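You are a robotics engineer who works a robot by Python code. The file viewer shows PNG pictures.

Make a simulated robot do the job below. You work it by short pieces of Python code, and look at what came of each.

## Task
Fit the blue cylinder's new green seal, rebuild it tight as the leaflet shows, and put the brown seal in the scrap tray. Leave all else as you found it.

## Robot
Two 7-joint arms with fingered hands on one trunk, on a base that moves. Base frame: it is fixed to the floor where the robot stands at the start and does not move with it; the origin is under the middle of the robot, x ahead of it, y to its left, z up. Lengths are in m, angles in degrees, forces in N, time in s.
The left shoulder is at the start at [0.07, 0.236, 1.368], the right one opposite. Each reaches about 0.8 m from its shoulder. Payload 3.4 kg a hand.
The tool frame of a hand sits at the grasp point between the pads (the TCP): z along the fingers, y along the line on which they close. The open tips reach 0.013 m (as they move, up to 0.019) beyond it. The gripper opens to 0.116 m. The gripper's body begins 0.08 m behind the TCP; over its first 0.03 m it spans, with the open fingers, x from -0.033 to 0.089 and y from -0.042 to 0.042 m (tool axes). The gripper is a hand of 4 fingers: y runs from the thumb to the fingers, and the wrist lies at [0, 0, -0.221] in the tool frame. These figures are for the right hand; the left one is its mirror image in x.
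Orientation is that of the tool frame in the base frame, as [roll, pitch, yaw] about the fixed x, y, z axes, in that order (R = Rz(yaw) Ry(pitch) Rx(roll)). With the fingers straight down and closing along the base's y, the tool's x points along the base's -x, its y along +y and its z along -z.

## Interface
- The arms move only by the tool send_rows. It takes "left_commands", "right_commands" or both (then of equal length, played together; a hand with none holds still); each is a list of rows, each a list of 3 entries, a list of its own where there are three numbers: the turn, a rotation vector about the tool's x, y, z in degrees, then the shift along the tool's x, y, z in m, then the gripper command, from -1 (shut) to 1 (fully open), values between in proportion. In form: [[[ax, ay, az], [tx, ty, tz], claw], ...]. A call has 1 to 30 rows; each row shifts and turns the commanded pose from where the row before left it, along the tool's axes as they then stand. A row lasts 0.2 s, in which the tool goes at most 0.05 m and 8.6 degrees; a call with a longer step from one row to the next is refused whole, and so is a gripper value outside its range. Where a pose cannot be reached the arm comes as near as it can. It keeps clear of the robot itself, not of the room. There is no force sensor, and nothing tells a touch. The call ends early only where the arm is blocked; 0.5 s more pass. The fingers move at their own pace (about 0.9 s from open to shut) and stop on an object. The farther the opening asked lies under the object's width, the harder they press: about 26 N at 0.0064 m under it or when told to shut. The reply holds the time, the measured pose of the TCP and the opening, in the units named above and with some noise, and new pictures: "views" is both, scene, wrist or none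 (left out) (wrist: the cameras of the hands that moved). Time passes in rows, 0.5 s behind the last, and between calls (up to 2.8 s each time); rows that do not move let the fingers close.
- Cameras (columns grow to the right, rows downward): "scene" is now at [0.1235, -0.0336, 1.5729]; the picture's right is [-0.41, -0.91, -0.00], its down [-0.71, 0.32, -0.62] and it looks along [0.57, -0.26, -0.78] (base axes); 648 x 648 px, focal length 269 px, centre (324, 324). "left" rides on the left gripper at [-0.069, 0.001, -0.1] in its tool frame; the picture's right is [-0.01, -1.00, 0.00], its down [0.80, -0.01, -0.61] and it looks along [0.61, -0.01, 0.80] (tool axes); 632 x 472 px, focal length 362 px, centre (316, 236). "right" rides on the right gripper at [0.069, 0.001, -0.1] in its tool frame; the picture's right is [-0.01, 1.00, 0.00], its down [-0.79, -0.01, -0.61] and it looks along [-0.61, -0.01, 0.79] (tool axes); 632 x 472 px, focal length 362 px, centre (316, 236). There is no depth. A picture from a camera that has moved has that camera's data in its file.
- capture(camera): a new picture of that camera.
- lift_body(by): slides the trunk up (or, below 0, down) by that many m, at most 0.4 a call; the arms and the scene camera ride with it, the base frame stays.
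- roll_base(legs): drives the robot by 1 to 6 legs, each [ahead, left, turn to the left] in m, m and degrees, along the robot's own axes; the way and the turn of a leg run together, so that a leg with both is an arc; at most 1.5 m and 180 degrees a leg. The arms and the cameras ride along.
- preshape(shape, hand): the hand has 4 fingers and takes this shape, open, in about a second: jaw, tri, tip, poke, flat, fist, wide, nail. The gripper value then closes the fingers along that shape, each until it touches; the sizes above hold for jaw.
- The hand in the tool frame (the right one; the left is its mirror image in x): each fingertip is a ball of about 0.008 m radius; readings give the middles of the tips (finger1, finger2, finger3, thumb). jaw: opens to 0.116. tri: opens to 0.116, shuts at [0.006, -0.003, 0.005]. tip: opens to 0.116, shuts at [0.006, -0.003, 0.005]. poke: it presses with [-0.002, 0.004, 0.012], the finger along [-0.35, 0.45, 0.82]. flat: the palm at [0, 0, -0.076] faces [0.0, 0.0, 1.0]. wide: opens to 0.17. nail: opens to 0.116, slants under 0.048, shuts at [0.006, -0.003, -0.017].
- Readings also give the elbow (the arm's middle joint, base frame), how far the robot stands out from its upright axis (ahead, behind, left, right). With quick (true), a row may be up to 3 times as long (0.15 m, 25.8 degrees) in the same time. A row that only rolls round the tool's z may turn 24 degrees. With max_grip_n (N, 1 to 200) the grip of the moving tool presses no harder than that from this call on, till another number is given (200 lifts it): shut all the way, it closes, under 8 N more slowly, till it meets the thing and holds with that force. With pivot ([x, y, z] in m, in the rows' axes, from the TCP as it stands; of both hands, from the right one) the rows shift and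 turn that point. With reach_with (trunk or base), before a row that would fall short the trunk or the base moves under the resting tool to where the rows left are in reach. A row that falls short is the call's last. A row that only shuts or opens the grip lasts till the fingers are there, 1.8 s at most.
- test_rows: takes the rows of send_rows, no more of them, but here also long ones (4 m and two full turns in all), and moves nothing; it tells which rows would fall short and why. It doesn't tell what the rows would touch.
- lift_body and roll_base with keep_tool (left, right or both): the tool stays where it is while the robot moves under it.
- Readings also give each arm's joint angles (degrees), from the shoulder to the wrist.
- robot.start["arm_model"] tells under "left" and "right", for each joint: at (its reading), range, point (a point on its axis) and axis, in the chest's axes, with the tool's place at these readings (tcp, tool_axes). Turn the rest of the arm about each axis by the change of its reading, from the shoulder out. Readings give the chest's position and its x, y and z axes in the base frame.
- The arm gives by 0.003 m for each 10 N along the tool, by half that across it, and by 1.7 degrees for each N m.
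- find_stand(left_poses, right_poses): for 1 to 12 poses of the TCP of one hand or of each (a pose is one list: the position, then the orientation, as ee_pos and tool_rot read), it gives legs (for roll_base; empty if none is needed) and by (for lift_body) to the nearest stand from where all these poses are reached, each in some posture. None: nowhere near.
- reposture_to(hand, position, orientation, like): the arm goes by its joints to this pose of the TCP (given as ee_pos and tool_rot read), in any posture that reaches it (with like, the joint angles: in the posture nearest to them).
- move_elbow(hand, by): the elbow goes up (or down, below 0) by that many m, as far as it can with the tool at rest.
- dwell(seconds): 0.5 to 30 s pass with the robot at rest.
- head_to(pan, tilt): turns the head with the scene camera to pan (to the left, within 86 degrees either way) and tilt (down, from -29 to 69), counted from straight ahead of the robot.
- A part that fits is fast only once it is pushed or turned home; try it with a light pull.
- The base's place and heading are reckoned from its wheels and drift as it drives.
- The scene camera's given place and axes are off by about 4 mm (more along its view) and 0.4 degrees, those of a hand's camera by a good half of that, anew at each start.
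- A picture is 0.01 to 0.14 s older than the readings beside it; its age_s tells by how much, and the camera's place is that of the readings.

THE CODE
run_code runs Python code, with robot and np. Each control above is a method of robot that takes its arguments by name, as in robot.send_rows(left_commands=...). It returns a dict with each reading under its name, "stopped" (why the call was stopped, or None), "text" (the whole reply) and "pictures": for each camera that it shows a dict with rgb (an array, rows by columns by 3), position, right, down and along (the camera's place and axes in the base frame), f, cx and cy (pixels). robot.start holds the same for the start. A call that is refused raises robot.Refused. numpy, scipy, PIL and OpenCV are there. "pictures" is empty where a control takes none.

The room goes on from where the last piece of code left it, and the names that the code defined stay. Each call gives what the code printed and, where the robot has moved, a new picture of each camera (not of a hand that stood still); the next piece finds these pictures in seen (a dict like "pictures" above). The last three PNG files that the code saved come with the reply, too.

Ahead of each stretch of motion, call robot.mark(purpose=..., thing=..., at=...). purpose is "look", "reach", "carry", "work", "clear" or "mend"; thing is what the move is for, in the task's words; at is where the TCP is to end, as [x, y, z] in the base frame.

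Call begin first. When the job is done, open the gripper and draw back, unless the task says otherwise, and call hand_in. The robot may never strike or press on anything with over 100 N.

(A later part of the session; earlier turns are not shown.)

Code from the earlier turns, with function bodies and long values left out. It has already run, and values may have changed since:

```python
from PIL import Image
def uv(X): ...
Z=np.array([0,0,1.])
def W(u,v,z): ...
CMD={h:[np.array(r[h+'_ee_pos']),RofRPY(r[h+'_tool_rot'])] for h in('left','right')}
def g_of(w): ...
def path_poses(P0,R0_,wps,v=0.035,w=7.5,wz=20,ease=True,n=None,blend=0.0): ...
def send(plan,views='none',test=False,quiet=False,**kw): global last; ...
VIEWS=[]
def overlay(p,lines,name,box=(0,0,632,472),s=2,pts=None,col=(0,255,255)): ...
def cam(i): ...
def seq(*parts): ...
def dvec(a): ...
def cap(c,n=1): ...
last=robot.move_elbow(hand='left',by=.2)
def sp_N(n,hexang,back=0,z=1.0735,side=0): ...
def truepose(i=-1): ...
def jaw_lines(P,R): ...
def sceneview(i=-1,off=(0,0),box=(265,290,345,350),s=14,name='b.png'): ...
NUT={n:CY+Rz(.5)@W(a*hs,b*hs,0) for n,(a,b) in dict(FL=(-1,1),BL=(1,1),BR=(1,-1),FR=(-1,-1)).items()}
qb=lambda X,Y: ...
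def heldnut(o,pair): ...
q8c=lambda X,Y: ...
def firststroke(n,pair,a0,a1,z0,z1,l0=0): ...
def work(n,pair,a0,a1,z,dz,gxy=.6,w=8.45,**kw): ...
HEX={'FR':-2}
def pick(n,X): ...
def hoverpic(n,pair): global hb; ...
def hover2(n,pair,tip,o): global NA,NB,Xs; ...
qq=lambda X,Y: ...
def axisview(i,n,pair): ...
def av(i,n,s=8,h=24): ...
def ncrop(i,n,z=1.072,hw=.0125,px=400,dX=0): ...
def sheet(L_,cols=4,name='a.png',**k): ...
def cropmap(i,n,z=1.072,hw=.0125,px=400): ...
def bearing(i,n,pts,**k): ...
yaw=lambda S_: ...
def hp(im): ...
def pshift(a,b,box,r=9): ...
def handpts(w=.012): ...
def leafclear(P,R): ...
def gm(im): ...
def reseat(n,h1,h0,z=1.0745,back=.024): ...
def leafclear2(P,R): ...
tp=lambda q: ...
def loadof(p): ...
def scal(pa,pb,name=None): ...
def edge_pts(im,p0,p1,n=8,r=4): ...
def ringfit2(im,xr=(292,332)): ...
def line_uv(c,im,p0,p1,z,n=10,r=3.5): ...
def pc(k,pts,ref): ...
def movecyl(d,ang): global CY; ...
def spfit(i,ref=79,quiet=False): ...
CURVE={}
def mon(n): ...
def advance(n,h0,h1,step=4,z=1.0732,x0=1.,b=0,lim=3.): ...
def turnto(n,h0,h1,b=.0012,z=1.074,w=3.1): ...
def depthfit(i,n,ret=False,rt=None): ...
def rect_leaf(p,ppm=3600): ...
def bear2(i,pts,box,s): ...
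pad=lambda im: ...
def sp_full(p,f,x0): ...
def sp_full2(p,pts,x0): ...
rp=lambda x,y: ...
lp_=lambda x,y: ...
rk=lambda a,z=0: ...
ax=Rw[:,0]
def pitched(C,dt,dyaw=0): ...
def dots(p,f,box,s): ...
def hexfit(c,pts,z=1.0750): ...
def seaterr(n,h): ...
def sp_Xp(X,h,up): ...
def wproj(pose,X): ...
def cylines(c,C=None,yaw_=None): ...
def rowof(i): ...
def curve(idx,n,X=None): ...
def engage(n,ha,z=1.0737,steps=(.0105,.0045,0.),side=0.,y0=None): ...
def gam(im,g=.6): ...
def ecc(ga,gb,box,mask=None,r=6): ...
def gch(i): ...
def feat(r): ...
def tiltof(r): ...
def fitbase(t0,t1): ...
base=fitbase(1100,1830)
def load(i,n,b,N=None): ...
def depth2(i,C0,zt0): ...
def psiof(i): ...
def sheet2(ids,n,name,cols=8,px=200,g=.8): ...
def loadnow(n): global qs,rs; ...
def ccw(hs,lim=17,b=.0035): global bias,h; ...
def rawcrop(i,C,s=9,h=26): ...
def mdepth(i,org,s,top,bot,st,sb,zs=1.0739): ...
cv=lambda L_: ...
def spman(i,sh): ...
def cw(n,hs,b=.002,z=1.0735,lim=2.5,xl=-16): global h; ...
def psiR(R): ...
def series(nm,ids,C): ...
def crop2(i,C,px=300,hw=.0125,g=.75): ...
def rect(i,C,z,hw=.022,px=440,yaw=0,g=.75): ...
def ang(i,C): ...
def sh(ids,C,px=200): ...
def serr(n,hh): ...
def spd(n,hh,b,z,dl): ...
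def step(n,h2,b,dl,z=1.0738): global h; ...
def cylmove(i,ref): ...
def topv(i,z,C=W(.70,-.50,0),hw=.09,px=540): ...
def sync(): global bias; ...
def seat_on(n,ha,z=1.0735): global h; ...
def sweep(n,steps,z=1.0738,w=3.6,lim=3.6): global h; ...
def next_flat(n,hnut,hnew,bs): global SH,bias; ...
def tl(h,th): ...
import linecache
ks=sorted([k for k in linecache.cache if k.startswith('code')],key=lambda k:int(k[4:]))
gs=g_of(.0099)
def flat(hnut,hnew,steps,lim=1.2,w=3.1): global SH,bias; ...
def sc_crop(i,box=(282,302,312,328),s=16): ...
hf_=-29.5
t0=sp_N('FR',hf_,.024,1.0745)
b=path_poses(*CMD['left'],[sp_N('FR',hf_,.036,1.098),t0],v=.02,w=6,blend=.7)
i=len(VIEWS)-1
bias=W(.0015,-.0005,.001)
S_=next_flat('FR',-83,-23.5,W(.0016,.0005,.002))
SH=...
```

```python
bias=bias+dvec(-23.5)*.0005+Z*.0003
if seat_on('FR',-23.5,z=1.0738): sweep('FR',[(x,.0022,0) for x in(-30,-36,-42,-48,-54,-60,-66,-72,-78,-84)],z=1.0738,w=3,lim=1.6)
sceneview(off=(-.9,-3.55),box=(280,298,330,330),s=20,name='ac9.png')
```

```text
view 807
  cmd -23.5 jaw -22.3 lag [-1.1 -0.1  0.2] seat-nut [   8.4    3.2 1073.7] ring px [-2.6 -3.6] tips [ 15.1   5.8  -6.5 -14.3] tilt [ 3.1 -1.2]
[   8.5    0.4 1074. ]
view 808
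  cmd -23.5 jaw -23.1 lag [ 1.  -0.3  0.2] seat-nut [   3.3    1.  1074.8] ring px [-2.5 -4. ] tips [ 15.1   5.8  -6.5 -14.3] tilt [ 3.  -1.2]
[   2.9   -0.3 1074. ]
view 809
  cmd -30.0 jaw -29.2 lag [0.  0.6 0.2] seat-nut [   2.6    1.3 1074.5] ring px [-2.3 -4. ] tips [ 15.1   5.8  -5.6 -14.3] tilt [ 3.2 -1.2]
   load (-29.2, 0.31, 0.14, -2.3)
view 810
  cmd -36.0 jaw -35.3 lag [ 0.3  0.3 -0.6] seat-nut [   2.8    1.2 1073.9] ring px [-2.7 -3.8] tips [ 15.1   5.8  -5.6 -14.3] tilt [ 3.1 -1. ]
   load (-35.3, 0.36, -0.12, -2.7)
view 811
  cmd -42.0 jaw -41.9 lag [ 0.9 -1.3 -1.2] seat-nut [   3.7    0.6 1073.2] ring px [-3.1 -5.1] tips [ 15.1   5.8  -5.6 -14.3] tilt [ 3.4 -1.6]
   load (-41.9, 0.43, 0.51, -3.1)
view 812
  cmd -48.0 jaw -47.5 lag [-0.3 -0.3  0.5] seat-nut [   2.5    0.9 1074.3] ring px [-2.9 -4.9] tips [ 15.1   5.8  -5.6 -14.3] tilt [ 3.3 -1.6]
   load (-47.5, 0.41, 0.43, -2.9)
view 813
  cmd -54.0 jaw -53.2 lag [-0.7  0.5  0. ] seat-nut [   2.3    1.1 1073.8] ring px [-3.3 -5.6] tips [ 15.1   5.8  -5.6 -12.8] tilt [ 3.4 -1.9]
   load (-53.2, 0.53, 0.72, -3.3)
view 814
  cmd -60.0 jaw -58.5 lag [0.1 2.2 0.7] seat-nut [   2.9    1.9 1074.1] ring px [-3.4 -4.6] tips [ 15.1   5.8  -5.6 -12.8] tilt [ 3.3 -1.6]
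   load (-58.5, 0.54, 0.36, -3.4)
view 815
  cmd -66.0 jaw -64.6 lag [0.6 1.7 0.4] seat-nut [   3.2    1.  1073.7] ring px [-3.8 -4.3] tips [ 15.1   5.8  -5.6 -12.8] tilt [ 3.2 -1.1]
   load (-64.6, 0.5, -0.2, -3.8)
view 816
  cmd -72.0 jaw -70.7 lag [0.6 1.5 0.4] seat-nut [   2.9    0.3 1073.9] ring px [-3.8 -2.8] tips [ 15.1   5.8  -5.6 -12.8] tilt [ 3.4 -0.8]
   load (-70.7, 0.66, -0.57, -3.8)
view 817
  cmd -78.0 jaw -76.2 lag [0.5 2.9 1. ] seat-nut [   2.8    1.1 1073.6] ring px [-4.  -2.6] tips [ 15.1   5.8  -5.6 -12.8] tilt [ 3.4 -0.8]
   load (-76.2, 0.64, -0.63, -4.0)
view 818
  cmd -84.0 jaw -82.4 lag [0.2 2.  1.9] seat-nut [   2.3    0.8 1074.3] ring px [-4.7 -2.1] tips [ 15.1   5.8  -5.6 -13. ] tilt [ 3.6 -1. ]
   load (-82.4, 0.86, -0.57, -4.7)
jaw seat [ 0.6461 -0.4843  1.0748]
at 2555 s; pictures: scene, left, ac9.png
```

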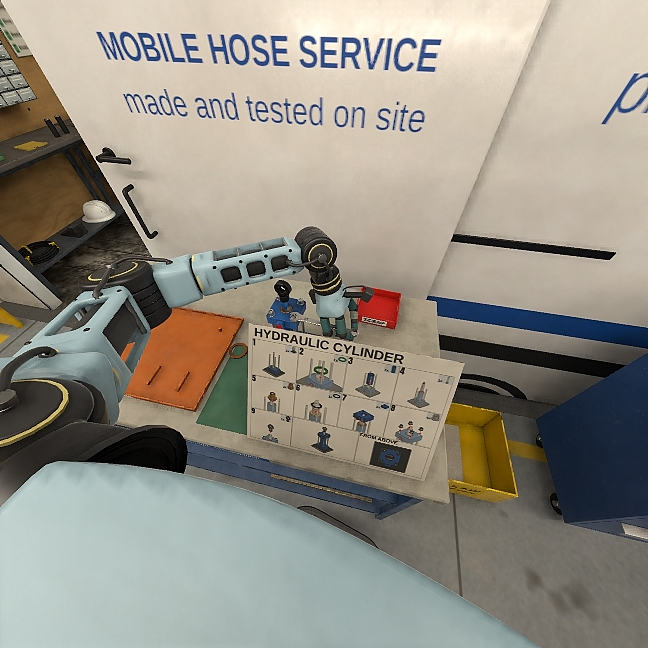

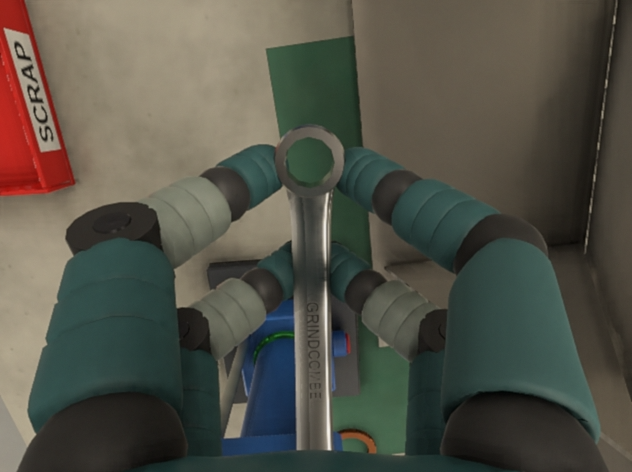

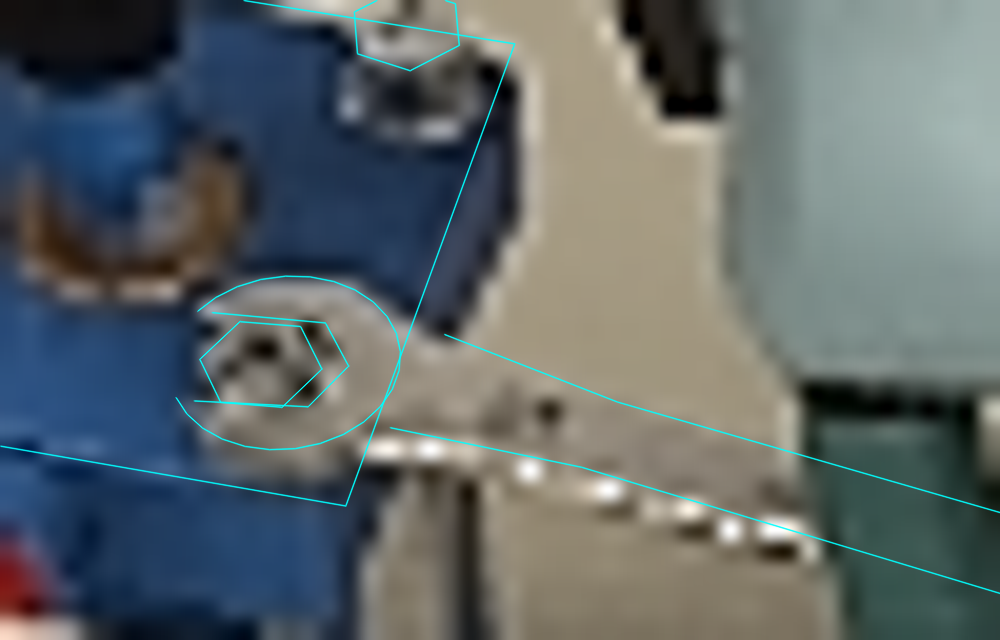

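```python
import matplotlib; matplotlib.use('Agg'); import matplotlib.pyplot as plt
fig,ax=plt.subplots(4,1,figsize=(16,14))
LD={}
for a_,n in zip(ax,('FL','BL','BR','FR')):
    xs=[]
    for i in CURVE[n]:
        if 'ld' not in VIEWS[i]:
            try: VIEWS[i]['ld']=load(i,n,base)
            except Exception as e: continue
        xs.append((i,)+tuple(VIEWS[i]['ld']))
    xs=np.array(xs,float); LD[n]=xs; k=np.arange(len(xs)); a_.plot(k,xs[:,2],'o-'); a_.set_title(n); a_.grid(); a_.set_ylim(-3,4.5)
    for j in k[::(1 if len(k)<70 else 2)]: a_.annotate('%d\n%d'%(xs[j,0],xs[j,1]),(j,xs[j,2]),fontsize=7)
plt.tight_layout(); plt.savefig('ad1.png',dpi=110)
```

```text
Traceback (most recent call last):
  File "code660", line 1, in <module>
    import matplotlib; matplotlib.use('Agg'); import matplotlib.pyplot as plt
    ^^^^^^^^^^^^^^^^^
ModuleNotFoundError: No module named 'matplotlib'
at 2555 s; pictures: none, as the robot has not moved
```

```python
LD={}
for n in ('FL','BL','BR','FR'):
    xs=[]
    for i in CURVE[n]:
        if 'ld' not in VIEWS[i]:
            try: VIEWS[i]['ld']=load(i,n,base)
            except Exception as e: continue
        xs.append((i,)+tuple(VIEWS[i]['ld']))
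    LD[n]=xs; print(n,' '.join('%d:%d/%.1f'%(x[0],x[1],x[2]) for x in xs)); print()
```

```text
Traceback (most recent call last):
  File "code661", line 4, in <module>
    for i in CURVE[n]:
             ~~~~~^^^
KeyError: 'FL'
at 2555 s; pictures: none, as the robot has not moved
```

```python
print({k:(v[0],v[-1],len(v)) for k,v in CURVE.items()})
def which(i):
    P,R=truepose(i); S_=VIEWS[i].get('S') or spfit(i,quiet=True); s=P+R@S_['nut']; d={n:np.linalg.norm((s-NUT[n])[:2]) for n in NUT}; n=min(d,key=d.get); return n,d[n]
out=[]
for i in range(400,len(VIEWS)):
    v=VIEWS[i]
    if 'lag' not in v: continue
    try:
        n,d=which(i)
        if d>.009: continue
        if 'ld' not in v: v['ld']=load(i,n,base)
        out.append((i,n)+tuple(v['ld']))
    except Exception as e: pass
pn=None
for o in out:
    if o[1]!=pn or o[0]-pi_>1: print('\n',o[1],o[0],end=': ')
    pn=o[1]; pi_=o[0]; print('%d/%.1f'%(o[2],o[3]),end=' ')
```

```text
{'BL': (424, 450, 27), 'BR': (451, 540, 46), 'FR': (496, 818, 185)}

 BL 424: 107/-0.1 104/0.1 100/0.3 96/0.2 92/0.3 88/0.4 84/0.3 78/0.4 72/0.7 70/3.4 78/-0.5 80/-0.5 83/-0.6 86/-0.5 88/-0.5 90/-0.5 93/-0.4 96/-0.4 98/-0.4 101/-0.4 86/0.3 79/0.3 73/0.4 71/0.5 70/1.7 69/2.9 72/0.1 
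 BR 452: 55/-0.0 
 BR 468: 23/0.1 22/0.1 16/-0.1 11/0.0 4/0.1 -1/0.1 -7/0.0 -13/0.1 -19/0.1 -25/0.2 -31/0.2 -37/0.2 -43/0.2 -49/0.3 -54/0.3 -60/0.3 -66/0.6 -72/0.7 -78/0.7 -85/0.9 -90/0.9 -95/1.0 -99/1.1 -102/1.1 -104/2.3 -105/4.0 -102/0.1 
 FR 498: -60/0.1 -61/0.2 -65/0.9 -70/1.4 -72/1.4 -76/1.5 -79/1.7 -82/1.8 
 FR 508: -17/0.1 -18/0.1 -22/1.4 -26/1.7 -31/1.9 -36/2.0 
 FR 515: -46/2.4 -51/2.6 -56/2.6 -60/2.8 -65/3.0 -68/3.2 -73/3.2 -76/3.3 -81/3.5 -78/0.4 
 BR 528: -40/0.0 -41/0.1 -43/0.4 -45/1.3 -45/2.7 -42/0.2 -37/-0.3 -35/-0.7 -32/-0.8 -42/0.9 -45/1.7 
 BR 540: -41/0.1 
 FR 542: -73/0.1 -73/0.1 -75/0.2 -71/-1.5 -68/-2.1 -63/-2.3 -58/-2.1 -48/-1.8 -36/-1.8 -24/-1.4 -14/-1.3 
 FR 555: -77/0.1 -77/0.2 -71/-1.2 -64/-0.9 -58/-0.8 -52/-0.9 -42/-0.6 -31/-0.5 -21/-0.5 -11/-0.4 
 FR 567: -75/0.1 -57/-0.0 -36/-0.1 -14/-0.1 
 FR 629: -42/0.1 -41/0.1 -44/0.1 -47/0.7 -50/0.9 -53/0.9 -58/1.1 -63/1.1 -67/1.2 -73/1.4 -77/1.5 -82/1.6 
 FR 643: -17/0.1 -17/0.1 -20/1.1 -24/1.4 -27/1.8 -31/1.7 -35/2.0 -38/2.0 -40/2.0 -44/2.4 -48/2.5 -52/2.5 -56/2.5 -60/2.6 -64/2.8 -67/2.9 -70/3.0 -71/3.0 -73/3.1 -76/3.2 -78/3.2 -80/3.4 -75/0.2 
 FR 668: -16/0.1 -16/0.1 -18/1.5 -20/2.3 -22/2.5 -24/3.3 -24/3.4 -26/3.7 
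 FR 677: -30/3.8 
 FR 679: -36/4.0 -39/4.2 -41/3.4 -43/3.1 -42/0.7 -36/-0.1 -34/-2.3 -30/-2.9 -23/-2.9 -14/-2.6 
 FR 690: -78/0.1 -78/0.1 -69/-2.4 -42/-2.0 -13/-1.5 
 FR 696: -76/0.1 -77/0.1 -44/-0.7 -12/-0.4 
 FR 766: -67/0.1 -73/0.1 -78/0.1 -84/0.2 
 FR 775: -20/0.0 -31/0.0 -44/0.1 -56/0.1 -70/-0.0 -83/0.0 
 FR 782: -18/0.1 -19/0.0 -28/0.1 -37/0.1 -47/0.2 -55/0.2 -64/0.1 -74/0.2 -83/0.1 
 FR 798: -29/0.1 -37/0.2 -45/0.1 -54/0.1 -61/0.1 -69/0.1 -76/0.2 -83/0.2 
 FR 808: -23/0.1 -29/0.3 -35/0.4 -41/0.4 -47/0.4 -53/0.5 -58/0.5 -64/0.5 -70/0.7 -76/0.6 -82/0.9
at 2555 s; pictures: none, as the robot has not moved
```

```python
bias=W(.0015,.001,.003)
S_=next_flat('FR',-81,-22,W(.0018,.0005,.002)); 
if np.linalg.norm(S_['nut']-SH['nut'])<.003: SH=S_
print(serr('FR',-22))
sceneview(off=(-.9,-3.55),box=(280,298,330,330),s=20,name='ad2.png')
```

```text
view 819
  cmd -22.0 jaw -19.5 lag [1.7 0.5 2.6] seat-nut [  26.2    5.9 1074.6] ring px [-3.3 -3.2] tips [ 15.1   7.4  -5.7 -14.2] tilt [ 3.  -1.4]
819 [('GR', [0.8, -6.6], 0.69), ('IN', [1.7, -7.3], 0.66), ('CO', [2.4, -8.3], 0.6)] ring [-3.25 -3.17  0.27] rot [-0.14 -2.59 -1.45] seat [119.5  -3.6 -45.6]
[  26.8   -1.1 1074.6]
jaw seat [ 0.669  -0.4927  1.0746]
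at 2558 s; pictures: scene, left, ad2.png
```

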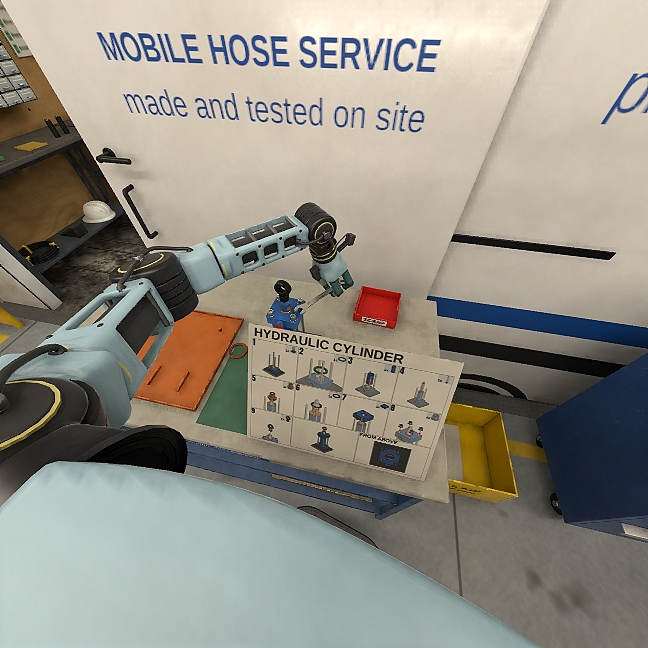

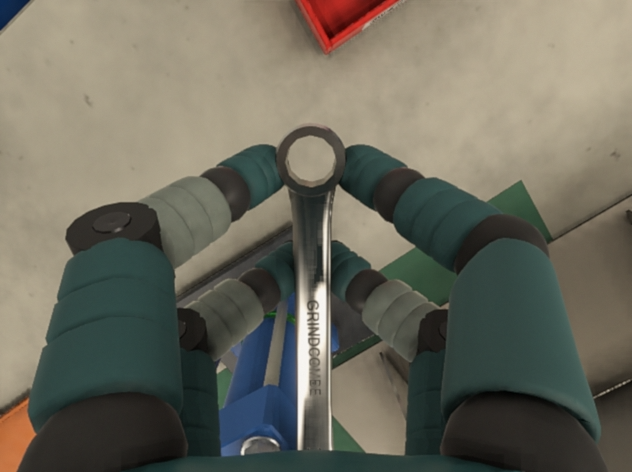

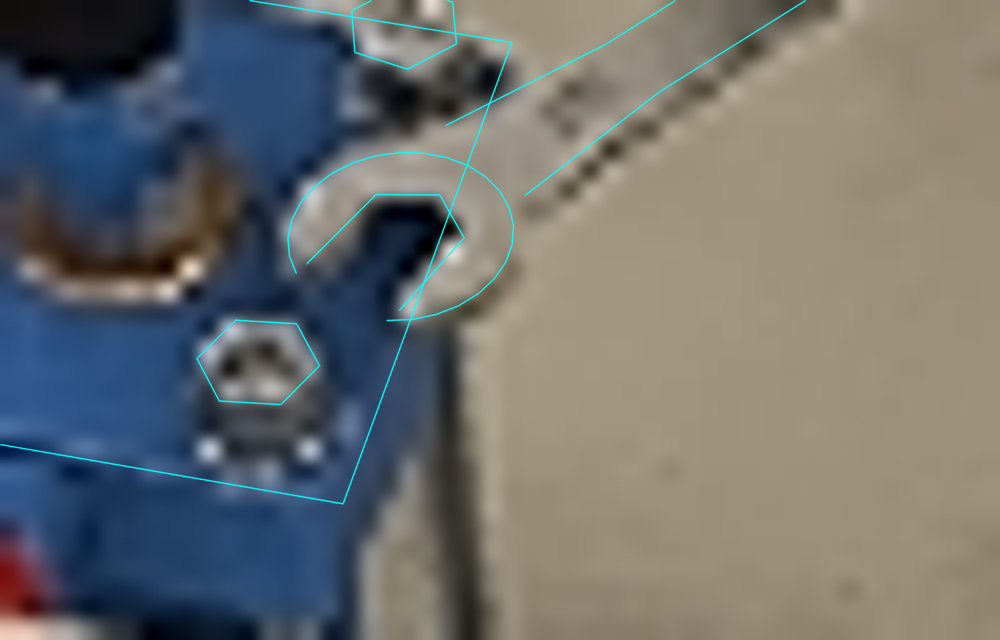

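```python
sync(); bias=bias-dvec(-22)*.001-Z*.0012-dvec(-22+90)*.0004
def tighten(n,hs,b=.0022,z=1.0738,lim=2.4):
    for x in hs:
        if not sweep(n,[(x,b,0)],z=z,w=2.5,lim=lim): return False
    return True
if seat_on('FR',-22,z=1.0738): tighten('FR',(-26,-29.5,-33,-36.5,-40,-44,-48,-52,-56,-60,-64,-68,-72,-76,-80,-84),lim=2.1)
sceneview(off=(-.9,-3.55),box=(280,298,330,330),s=20,name='ad3.png')
```

```text
bias [ 3.5 -0.1  4.9]
view 820
  cmd -22.0 jaw -20.6 lag [1.3 0.6 0.1] seat-nut [  10.7    3.9 1073.3] ring px [-3.8 -4.2] tips [ 15.1   7.5  -5.7 -14. ] tilt [ 3.1 -1.4]
[  10.9    0.4 1073.7]
view 821
  cmd -22.0 jaw -21.5 lag [ 0.9  0.1 -0.2] seat-nut [   3.2    2.  1072.8] ring px [-2.8 -4.6] tips [ 15.1   7.5  -5.7 -14.7] tilt [ 3.2 -1.4]
[   2.9   -0.1 1073.3]
view 822
  cmd -26.0 jaw -24.7 lag [0.4 1.3 0.2] seat-nut [   2.6    1.7 1074.1] ring px [-5.3 -3.5] tips [ 17.1   7.5  -5.7 -13.8] tilt [ 3.3 -0.7]
   load (-24.7, 0.67, -0.17, -5.3)
view 823
  cmd -29.5 jaw -27.7 lag [-0.2  2.2  1.1] seat-nut [   2.1    1.4 1073.8] ring px [-7.  -3.6] tips [ 17.1   7.5  -5.7 -13.8] tilt [ 3.4 -0.5]
   load (-27.7, 0.87, -0.32, -7.0)
view 824
  cmd -33.0 jaw -31.4 lag [-1.1  1.4 -0.3] seat-nut [   1.5    1.1 1072.8] ring px [-7.  -4.6] tips [ 17.1   7.6  -5.7 -13.8] tilt [ 3.7 -0.8]
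   load (-31.4, 0.96, 0.06, -7.0)
view 825
  cmd -36.5 jaw -35.3 lag [0.  0.5 0.9] seat-nut [   2.4   -0.5 1073.3] ring px [-7.6 -3.4] tips [ 17.1   7.   -5.7 -13.8] tilt [ 3.7 -0.5]
   load (-35.3, 1.12, -0.29, -7.6)
view 826
  cmd -40.0 jaw -38.1 lag [-0.4  2.2  1.2] seat-nut [   2.     1.5 1073.1] ring px [-7.8 -3.7] tips [ 18.    8.1  -6.8 -13.8] tilt [ 3.8 -0.5]
   load (-38.1, 1.21, -0.3, -7.8)
view 827
  cmd -44.0 jaw -42.3 lag [0.5 1.7 0.6] seat-nut [   2.5    0.7 1073.5] ring px [-7.8 -2.6] tips [ 17.4   7.5  -4.9 -12. ] tilt [ 3.7 -0.2]
   load (-42.3, 1.23, -0.7, -7.8)
view 828
  cmd -48.0 jaw -46.1 lag [-0.3  2.1 -0. ] seat-nut [   1.9    1.8 1072.6] ring px [-8.7 -3.1] tips [ 17.9   7.5  -6.4 -13.2] tilt [ 3.8 -0.5]
   load (-46.1, 1.21, -0.46, -8.7)
view 829
  cmd -52.0 jaw -49.5 lag [0.9 3.2 0.8] seat-nut [   2.8    8.8 1081.2] ring px [-10.2  -3.1] tips [ 17.9   7.5  -6.4 -13.2] tilt [ 3.9 -0.4]
   load (-49.5, 1.32, -0.61, -10.2)
view 830
  cmd -56.0 jaw -53.2 lag [-0.1  3.9  1.1] seat-nut [   2.3    1.4 1074.1] ring px [-9.8 -3.6] tips [ 17.9   5.8  -5.4 -11.7] tilt [ 4.2 -1.1]
   load (-53.2, 1.45, 0.07, -9.8)
view 831
  cmd -60.0 jaw -57.6 lag [-0.3  2.9  0.5] seat-nut [   1.9    0.1 1072.8] ring px [-9.9 -2.9] tips [ 17.9   5.8  -5.4 -11.7] tilt [ 4.3 -1. ]
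   load (-57.6, 1.59, -0.12, -9.9)
view 832
  cmd -64.0 jaw -61.1 lag [0.  4.  0.9] seat-nut [   2.5    0.8 1073.4] ring px [-10.5  -3.3] tips [ 17.9   5.8  -5.4 -11.7] tilt [ 4.4 -1.3]
   load (-61.1, 1.69, 0.08, -10.5)
view 833
  cmd -68.0 jaw -65.3 lag [0.6 3.4 1.1] seat-nut [   2.8    0.6 1074. ] ring px [-11.   -2.6] tips [ 17.9   7.1  -5.4 -11.7] tilt [ 4.5 -1.7]
   load (-65.3, 1.82, 0.35, -11.0)
view 834
  cmd -72.0 jaw -69.5 lag [-0.7  2.9  1.7] seat-nut [   1.6    0.1 1073.1] ring px [-10.6  -2.7] tips [ 17.9   7.1  -5.4 -11.7] tilt [ 4.6 -1.4]
   load (-69.5, 1.94, -0.09, -10.6)
view 835
  cmd -76.0 jaw -73.0 lag [-0.7  4.1  1. ] seat-nut [   1.3    1.  1074.2] ring px [-11.   -2.3] tips [ 17.9   7.1  -5.4 -11.7] tilt [ 4.6 -1.3]
   load (-73.0, 1.92, -0.3, -11.0)
view 836
  cmd -80.0 jaw -76.8 lag [-0.1  4.6  1.6] seat-nut [   1.8    1.6 1074.9] ring px [-10.9  -1.6] tips [ 17.9   7.1  -5.4 -11.7] tilt [ 4.8 -1.3]
   load (-76.8, 2.12, -0.47, -10.9)
STOP
jaw seat [ 0.6482 -0.4841  1.0756]
at 2575 s; pictures: scene, left, ad3.png
```

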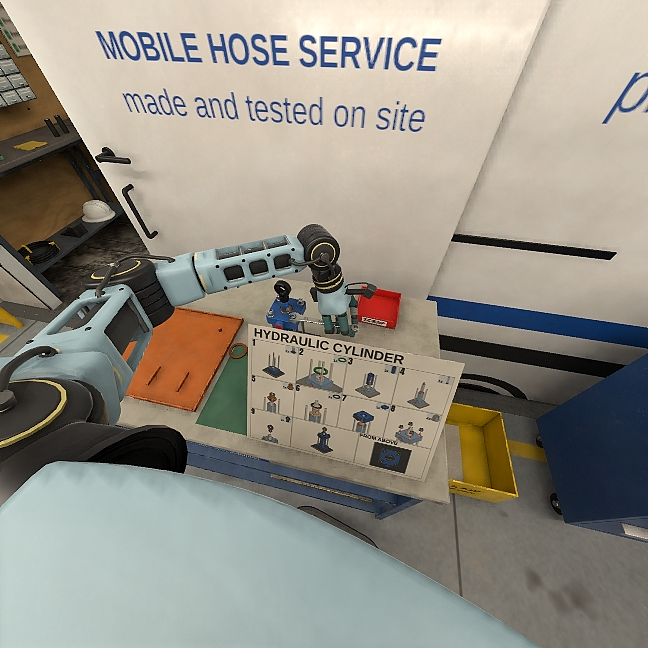

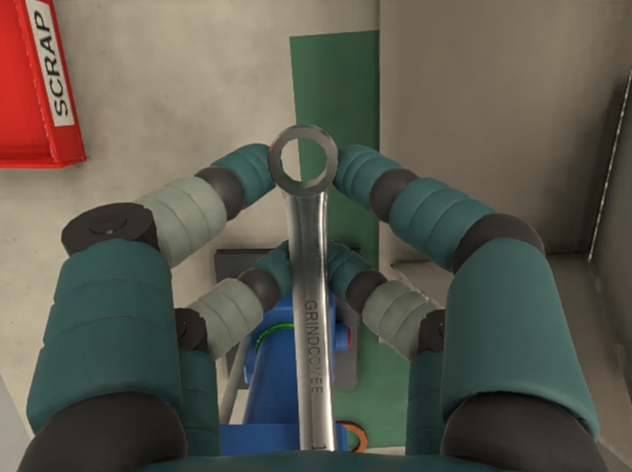

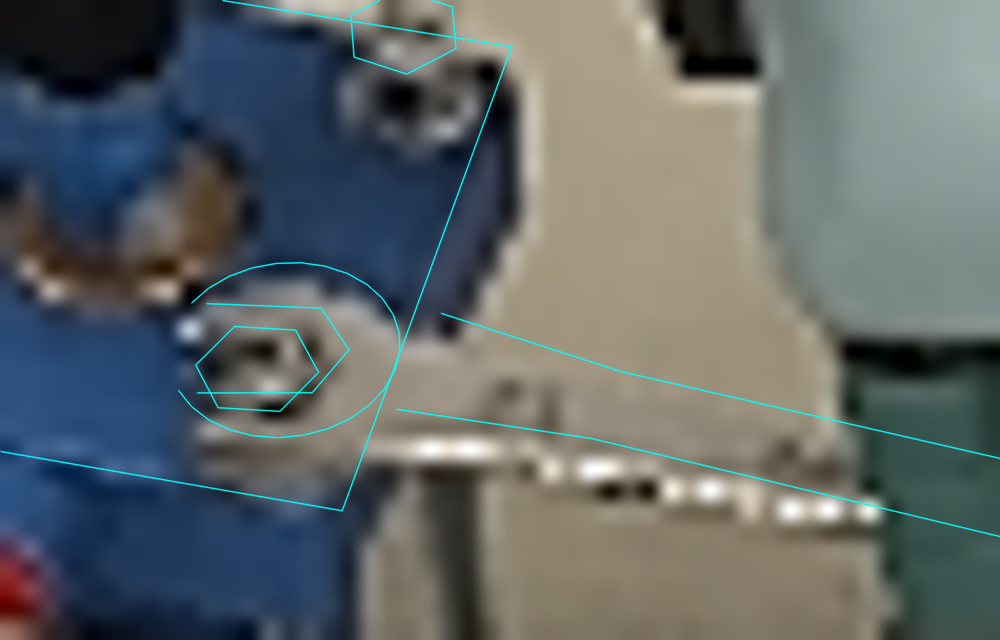

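```python
tighten('FR',(-85.5,),lim=2.7)
hn=VIEWS[-1]['ld'][0] if 'ld' in VIEWS[-1] else loadnow('FR')[0]; print(hn)
sweep('FR',((hn+.5,.003,0),),z=1.0738,w=2.5,lim=3); S_=spfit(len(VIEWS)-1)
```

```text
view 837
  cmd -85.5 jaw -82.2 lag [0.3 4.4 1.3] seat-nut [   2.3    1.1 1074. ] ring px [-13.2  -1.9] tips [ 19.    7.1  -5.4 -12.5] tilt [ 4.8 -1.7]
   load (-82.2, 2.23, -0.28, -13.2)
   load (-82.2, 2.23, -0.28, -13.2)
-82.2
view 838
  cmd -81.7 jaw -80.7 lag [-1.   0.9  1.5] seat-nut [   1.2    6.7 1077.2] ring px [-3.8 -1.2] tips [ 17.4   6.3  -6.9 -13.4] tilt [ 3.2 -0.8]
   load (-80.7, 0.41, -0.63, -3.8)
838 [('GR', [2.0, -6.7], 0.47), ('BE', [-4.3, -6.5], 0.48)] ring [-3.84 -1.22 -0.06] rot [ 0.29 -1.73  0.24] seat [119.5   1.1 -47.7]
at 2578 s; pictures: scene, left
```

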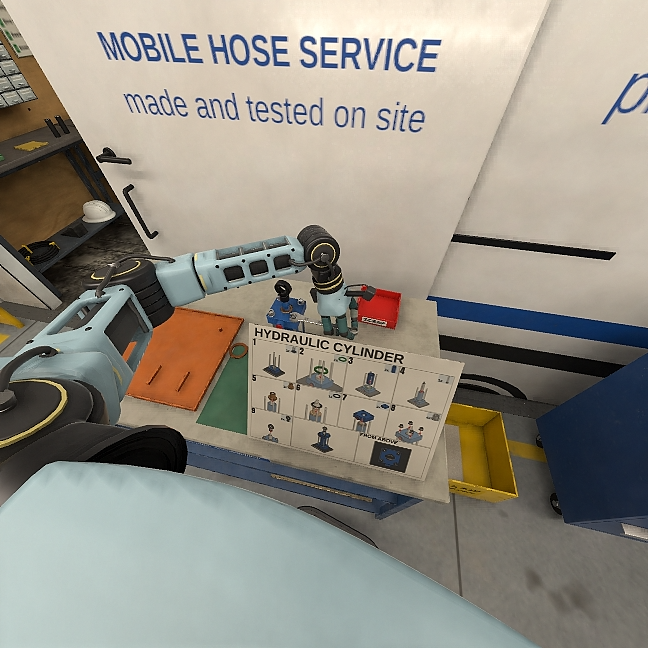

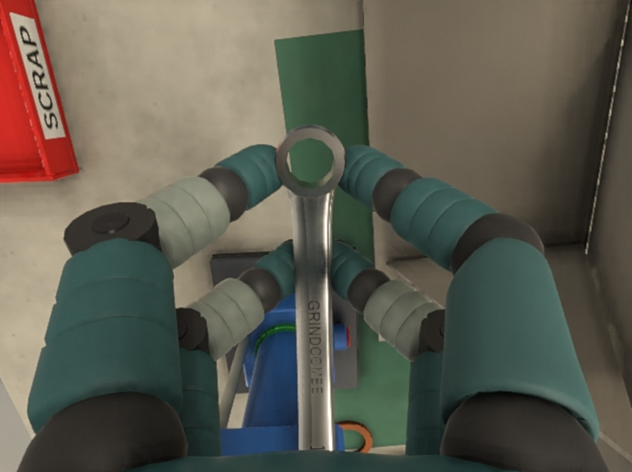

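```python
Image.fromarray(np.hstack([gam(overlay(VIEWS[k],[],None,(285,290,340,420),5),.8) for k in(79,770,819,830,838)])).save('ad4.png')
```

```text
at 2578 s; pictures: ad4.png
```

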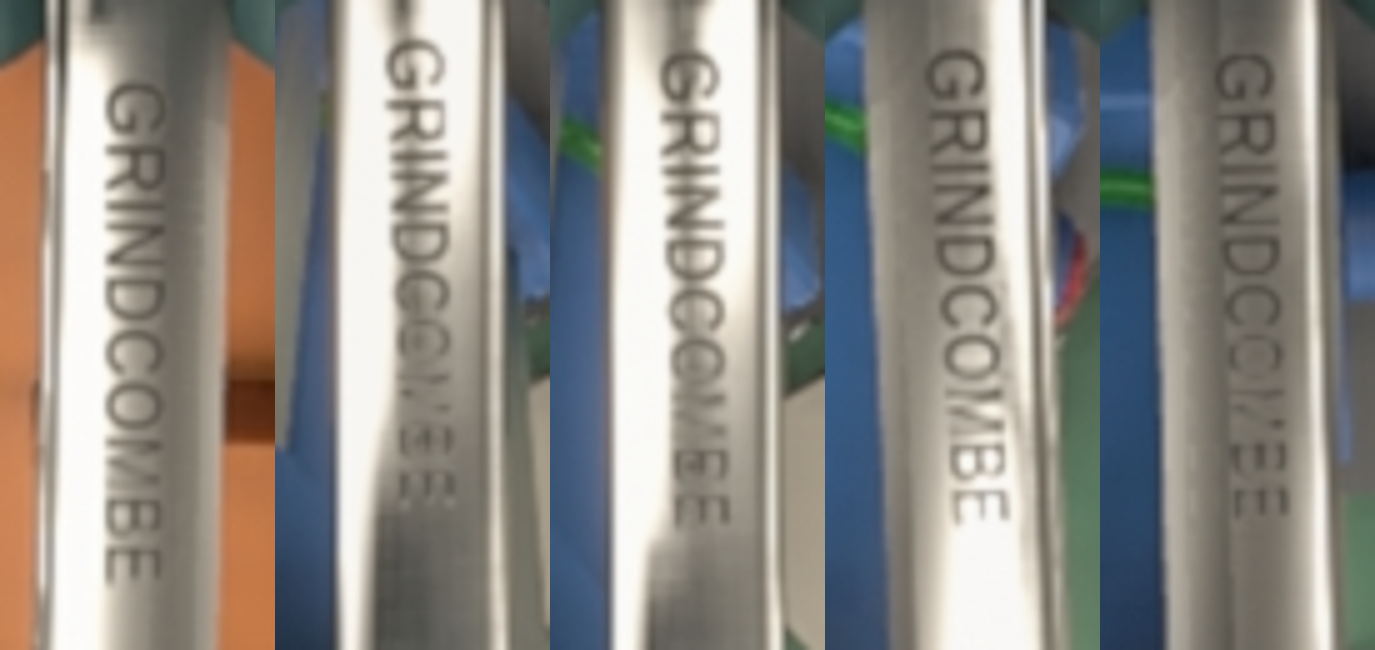

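```python
SH=spman(838,[((312,312),(2.0,-6.5)),((312,402),(4.5,-12.8))]); sync(); print(serr('FR',-81))
SH=spfit(771); bias=W(.001,0,.002)
t=sp_N('FR',-81,.004,1.0685); print(uv(t[0]-CMD['left'][0])*1000, leafclear2(*t)[0])
robot.mark(purpose='mend',thing='seat the spanner handle in the grip again',at=[float(x) for x in t[0]])
send(seq((path_poses(*CMD['left'],[t],n=3,ease=False),gs),([t],g_of(.0067))),max_grip_n=18,quiet=True); print(last['left_fingertips'],last['left_grip_width'])
p=mon('FR'); S_=spfit(len(VIEWS)-1); loadnow('FR')
Image.fromarray(np.hstack([gam(overlay(VIEWS[k],[],None,(285,290,340,420),5),.8) for k in(79,771,838,-1)])).save('ad5.png')
```

```text
838 rot [ 0.16 -3.81 -1.96] seat [120.7  -4.5 -42.8]
bias [3.7 0.7 5.2]
[   1.7    0.6 1072.2]
771 [('IN', [0.1, -3.3], 0.6), ('CO', [0.8, -3.0], 0.73), ('BE', [1.3, -2.6], 0.72)] ring [-3.37 -4.47  0.42] rot [-0.07  0.11 -1.01] seat [117.1  -2.4 -52.2]
[ 2.8825 -1.477  -4.608 ] 26
[[-0.0197, 0.0158, 0.0054], [0.0192, 0.0058, 0.0023], [0.0187, -0.0051, 0.0015], [-0.0188, -0.0132, 0.0041]] 0.0114
view 839
  cmd -81.0 jaw -79.6 lag [0.9 1.9 2.8] seat-nut [   3.8    1.2 1071. ] ring px [-3.7 -0.9] tips [ 15.8   5.8  -5.1 -13.2] tilt [ 2.9 -0.8]
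839 [('GR', [1.5, -0.2], 0.41), ('IN', [2.1, -0.3], 0.6), ('CO', [2.9, -0.2], 0.7), ('BE', [-6.3, -0.7], 0.54)] ring [-3.68 -0.87  0.2 ] rot [ 0.2  -0.16 -1.76] seat [118.1  -4.  -52.3]
   load (-79.6, 0.14, -0.52, -3.7)
at 2579 s; pictures: scene, left, ad5.png
```

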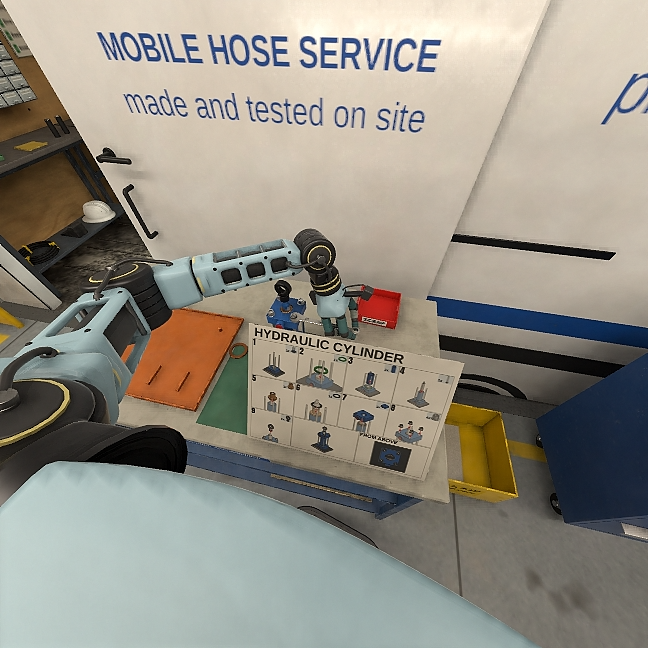

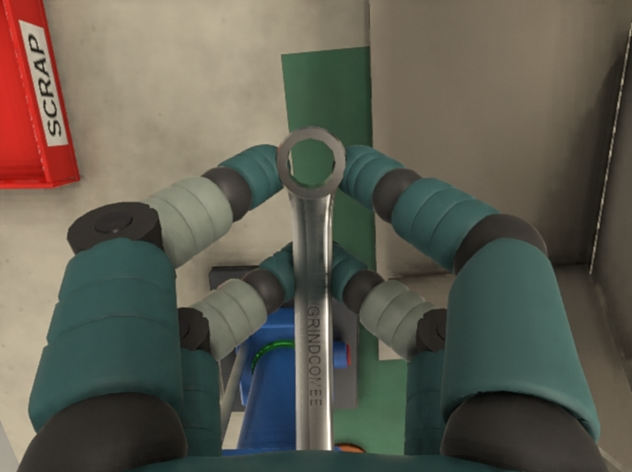

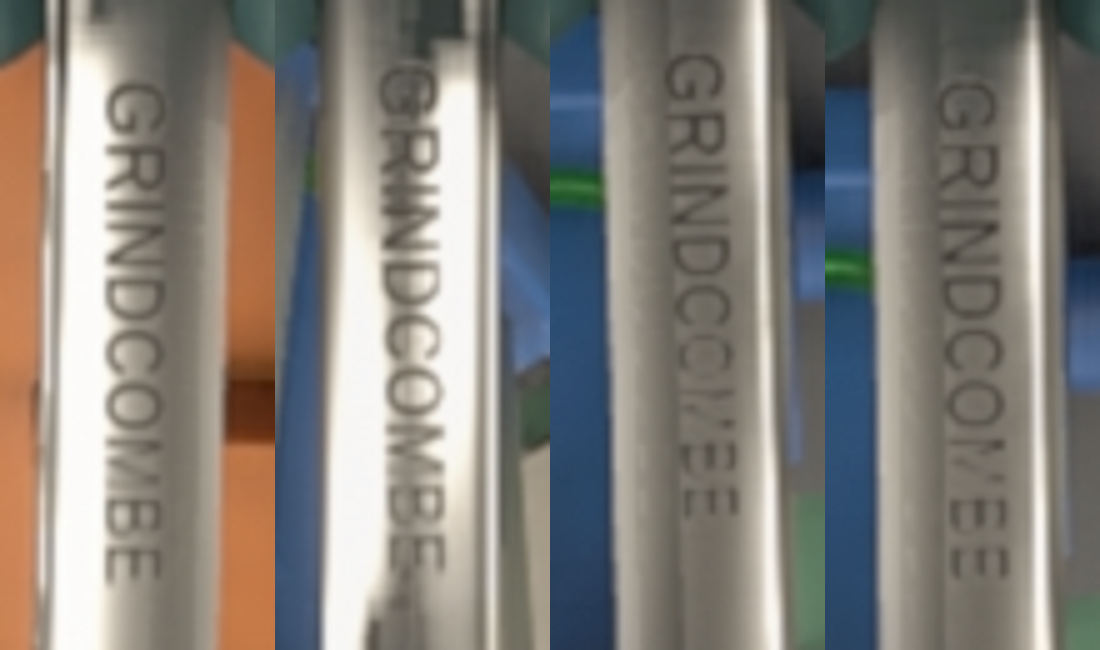

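```python
VIEWS[782]['load']=20; c=cam(782)
x=hexfit(c,[(210+(a-480)/3,280+b/3) for a,b in[(603,455),(657,467),(660,500),(617,520),(565,505),(560,475)]])
for i in (774,782,807,820,821,808):
    try: VIEWS[i].setdefault('load',20); depthfit(i,'BR',rt=3.1)
    except Exception as e: print(i,e)
Image.fromarray(np.hstack([gam(overlay(VIEWS[k],[],None,(220,395,290,462),9),.8) for k in(782,808,821)])).save('ad6.png')
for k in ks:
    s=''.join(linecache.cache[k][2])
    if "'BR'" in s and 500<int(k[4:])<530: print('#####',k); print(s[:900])
```

```text
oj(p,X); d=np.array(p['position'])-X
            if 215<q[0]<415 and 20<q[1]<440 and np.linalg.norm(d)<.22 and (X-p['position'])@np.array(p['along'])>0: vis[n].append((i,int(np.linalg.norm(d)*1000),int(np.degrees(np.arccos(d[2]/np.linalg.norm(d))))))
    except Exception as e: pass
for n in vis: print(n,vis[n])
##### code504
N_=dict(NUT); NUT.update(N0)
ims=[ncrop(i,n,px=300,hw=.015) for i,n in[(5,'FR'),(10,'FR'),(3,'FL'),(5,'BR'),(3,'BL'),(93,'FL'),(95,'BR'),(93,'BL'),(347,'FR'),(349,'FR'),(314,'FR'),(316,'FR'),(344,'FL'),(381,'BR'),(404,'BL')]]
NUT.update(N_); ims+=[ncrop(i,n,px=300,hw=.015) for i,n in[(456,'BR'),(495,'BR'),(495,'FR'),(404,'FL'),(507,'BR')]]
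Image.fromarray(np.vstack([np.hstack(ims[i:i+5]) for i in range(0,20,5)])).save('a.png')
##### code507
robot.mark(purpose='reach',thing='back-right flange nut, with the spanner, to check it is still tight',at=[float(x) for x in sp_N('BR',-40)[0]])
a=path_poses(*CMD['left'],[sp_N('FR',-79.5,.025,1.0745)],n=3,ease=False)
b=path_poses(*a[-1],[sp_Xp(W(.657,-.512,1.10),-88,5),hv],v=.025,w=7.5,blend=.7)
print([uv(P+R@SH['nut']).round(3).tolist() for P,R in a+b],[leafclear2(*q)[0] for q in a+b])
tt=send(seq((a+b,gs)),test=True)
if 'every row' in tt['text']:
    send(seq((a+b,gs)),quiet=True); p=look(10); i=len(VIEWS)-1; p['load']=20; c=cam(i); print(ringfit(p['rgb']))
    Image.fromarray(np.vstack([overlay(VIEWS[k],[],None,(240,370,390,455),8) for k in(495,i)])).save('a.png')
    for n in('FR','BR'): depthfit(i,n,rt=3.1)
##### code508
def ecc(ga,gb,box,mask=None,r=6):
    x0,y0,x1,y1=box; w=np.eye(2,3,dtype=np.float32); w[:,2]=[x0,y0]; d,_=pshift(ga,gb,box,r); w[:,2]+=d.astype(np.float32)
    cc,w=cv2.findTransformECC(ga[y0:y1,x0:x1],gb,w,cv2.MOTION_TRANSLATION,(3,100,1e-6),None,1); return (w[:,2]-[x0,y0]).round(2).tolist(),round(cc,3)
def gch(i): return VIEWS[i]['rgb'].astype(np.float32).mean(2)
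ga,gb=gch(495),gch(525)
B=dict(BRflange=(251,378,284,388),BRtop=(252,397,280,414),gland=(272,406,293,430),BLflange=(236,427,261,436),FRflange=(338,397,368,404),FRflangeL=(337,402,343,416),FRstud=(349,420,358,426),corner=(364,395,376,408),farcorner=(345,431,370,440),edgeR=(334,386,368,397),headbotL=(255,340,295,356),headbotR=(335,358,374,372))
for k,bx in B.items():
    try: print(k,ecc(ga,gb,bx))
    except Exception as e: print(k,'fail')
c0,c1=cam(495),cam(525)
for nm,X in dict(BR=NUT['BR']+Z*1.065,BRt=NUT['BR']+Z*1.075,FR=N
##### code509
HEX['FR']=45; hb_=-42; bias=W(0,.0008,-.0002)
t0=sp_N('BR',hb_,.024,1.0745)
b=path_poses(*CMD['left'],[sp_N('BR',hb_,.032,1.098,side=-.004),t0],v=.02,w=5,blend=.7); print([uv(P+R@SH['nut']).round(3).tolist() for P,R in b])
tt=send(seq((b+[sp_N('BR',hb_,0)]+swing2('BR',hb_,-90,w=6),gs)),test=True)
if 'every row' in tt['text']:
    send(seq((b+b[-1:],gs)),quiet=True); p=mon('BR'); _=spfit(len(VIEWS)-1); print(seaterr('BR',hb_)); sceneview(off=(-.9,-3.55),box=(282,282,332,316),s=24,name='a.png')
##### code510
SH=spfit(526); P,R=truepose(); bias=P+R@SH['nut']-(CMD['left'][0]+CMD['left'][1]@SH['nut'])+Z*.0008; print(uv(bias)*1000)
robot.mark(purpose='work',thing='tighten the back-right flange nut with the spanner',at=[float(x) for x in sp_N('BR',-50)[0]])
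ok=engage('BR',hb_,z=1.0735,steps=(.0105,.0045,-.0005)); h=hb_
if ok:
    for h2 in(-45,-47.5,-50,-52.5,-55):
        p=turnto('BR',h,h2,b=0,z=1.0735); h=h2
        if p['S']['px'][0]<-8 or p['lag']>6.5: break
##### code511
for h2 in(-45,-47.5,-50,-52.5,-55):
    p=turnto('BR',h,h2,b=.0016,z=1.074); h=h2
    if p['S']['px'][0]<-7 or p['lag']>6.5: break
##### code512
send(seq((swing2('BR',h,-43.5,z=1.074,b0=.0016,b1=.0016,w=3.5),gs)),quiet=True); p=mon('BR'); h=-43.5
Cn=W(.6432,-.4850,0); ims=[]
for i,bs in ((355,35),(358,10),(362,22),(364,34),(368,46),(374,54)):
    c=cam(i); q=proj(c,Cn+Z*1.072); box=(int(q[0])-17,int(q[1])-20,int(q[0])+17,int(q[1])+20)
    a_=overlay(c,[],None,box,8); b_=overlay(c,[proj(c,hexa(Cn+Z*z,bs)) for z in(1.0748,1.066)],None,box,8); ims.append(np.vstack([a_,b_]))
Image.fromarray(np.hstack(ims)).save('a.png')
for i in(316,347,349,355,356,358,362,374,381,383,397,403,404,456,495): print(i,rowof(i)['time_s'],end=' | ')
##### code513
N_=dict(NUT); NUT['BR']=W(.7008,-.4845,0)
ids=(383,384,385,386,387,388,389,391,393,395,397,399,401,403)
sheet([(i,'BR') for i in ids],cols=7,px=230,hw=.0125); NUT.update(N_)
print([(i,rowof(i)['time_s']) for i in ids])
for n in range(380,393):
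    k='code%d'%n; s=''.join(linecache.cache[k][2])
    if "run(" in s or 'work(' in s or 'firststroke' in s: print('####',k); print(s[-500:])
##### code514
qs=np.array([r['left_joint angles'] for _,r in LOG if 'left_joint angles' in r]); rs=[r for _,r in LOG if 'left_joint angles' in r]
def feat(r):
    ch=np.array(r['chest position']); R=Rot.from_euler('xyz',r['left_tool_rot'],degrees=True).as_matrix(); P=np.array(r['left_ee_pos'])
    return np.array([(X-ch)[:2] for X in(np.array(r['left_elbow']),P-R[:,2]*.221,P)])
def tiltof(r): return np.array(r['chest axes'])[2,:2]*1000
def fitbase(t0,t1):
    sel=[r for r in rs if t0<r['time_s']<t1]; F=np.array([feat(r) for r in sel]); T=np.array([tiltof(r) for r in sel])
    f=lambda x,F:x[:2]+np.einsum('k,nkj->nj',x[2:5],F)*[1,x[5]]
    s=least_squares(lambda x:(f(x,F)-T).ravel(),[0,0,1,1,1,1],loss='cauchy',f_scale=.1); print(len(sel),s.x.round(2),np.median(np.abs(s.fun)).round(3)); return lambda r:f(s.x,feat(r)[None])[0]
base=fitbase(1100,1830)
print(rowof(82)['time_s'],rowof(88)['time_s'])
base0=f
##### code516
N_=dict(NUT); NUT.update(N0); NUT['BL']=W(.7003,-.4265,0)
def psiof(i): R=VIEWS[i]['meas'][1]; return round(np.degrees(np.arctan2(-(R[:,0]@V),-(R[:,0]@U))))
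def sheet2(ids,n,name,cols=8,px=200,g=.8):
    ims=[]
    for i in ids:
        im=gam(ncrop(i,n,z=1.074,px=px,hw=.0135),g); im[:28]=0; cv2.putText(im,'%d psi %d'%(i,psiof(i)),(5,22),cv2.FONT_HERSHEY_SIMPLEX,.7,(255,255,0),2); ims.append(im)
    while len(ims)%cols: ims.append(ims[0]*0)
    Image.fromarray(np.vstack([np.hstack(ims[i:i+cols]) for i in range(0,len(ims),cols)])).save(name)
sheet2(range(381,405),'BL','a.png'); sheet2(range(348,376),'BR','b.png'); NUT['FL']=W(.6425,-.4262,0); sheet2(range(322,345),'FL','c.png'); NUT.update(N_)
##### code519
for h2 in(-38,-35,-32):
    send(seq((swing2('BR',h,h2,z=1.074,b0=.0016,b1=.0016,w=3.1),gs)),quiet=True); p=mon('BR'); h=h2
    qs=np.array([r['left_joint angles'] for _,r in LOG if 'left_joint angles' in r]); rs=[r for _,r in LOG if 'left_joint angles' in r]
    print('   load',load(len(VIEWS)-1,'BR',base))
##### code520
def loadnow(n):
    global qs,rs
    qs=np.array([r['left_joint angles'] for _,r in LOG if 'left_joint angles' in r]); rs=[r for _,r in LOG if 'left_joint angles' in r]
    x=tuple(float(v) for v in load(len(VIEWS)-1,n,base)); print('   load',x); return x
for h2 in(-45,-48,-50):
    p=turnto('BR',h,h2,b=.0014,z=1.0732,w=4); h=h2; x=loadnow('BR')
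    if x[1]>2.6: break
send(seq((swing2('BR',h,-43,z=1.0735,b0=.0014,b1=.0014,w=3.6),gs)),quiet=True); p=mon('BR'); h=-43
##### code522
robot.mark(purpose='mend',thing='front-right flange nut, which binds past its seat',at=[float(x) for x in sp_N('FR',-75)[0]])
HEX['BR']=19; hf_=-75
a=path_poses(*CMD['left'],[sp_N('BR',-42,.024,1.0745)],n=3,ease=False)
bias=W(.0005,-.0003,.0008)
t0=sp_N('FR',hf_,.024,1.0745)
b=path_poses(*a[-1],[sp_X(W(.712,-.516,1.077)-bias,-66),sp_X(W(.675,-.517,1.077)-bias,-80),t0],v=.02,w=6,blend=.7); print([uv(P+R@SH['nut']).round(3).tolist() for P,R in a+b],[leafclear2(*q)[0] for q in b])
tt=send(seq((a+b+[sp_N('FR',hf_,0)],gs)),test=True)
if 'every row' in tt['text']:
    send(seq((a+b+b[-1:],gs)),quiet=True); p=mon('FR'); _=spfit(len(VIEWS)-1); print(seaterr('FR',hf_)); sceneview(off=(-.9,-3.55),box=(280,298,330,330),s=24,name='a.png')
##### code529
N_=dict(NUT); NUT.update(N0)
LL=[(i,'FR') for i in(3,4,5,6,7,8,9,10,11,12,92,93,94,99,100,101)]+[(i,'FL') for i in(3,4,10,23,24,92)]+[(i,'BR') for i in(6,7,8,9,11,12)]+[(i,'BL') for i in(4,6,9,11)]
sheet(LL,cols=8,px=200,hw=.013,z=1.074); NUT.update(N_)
at 2579 s; pictures: ad6.png
```

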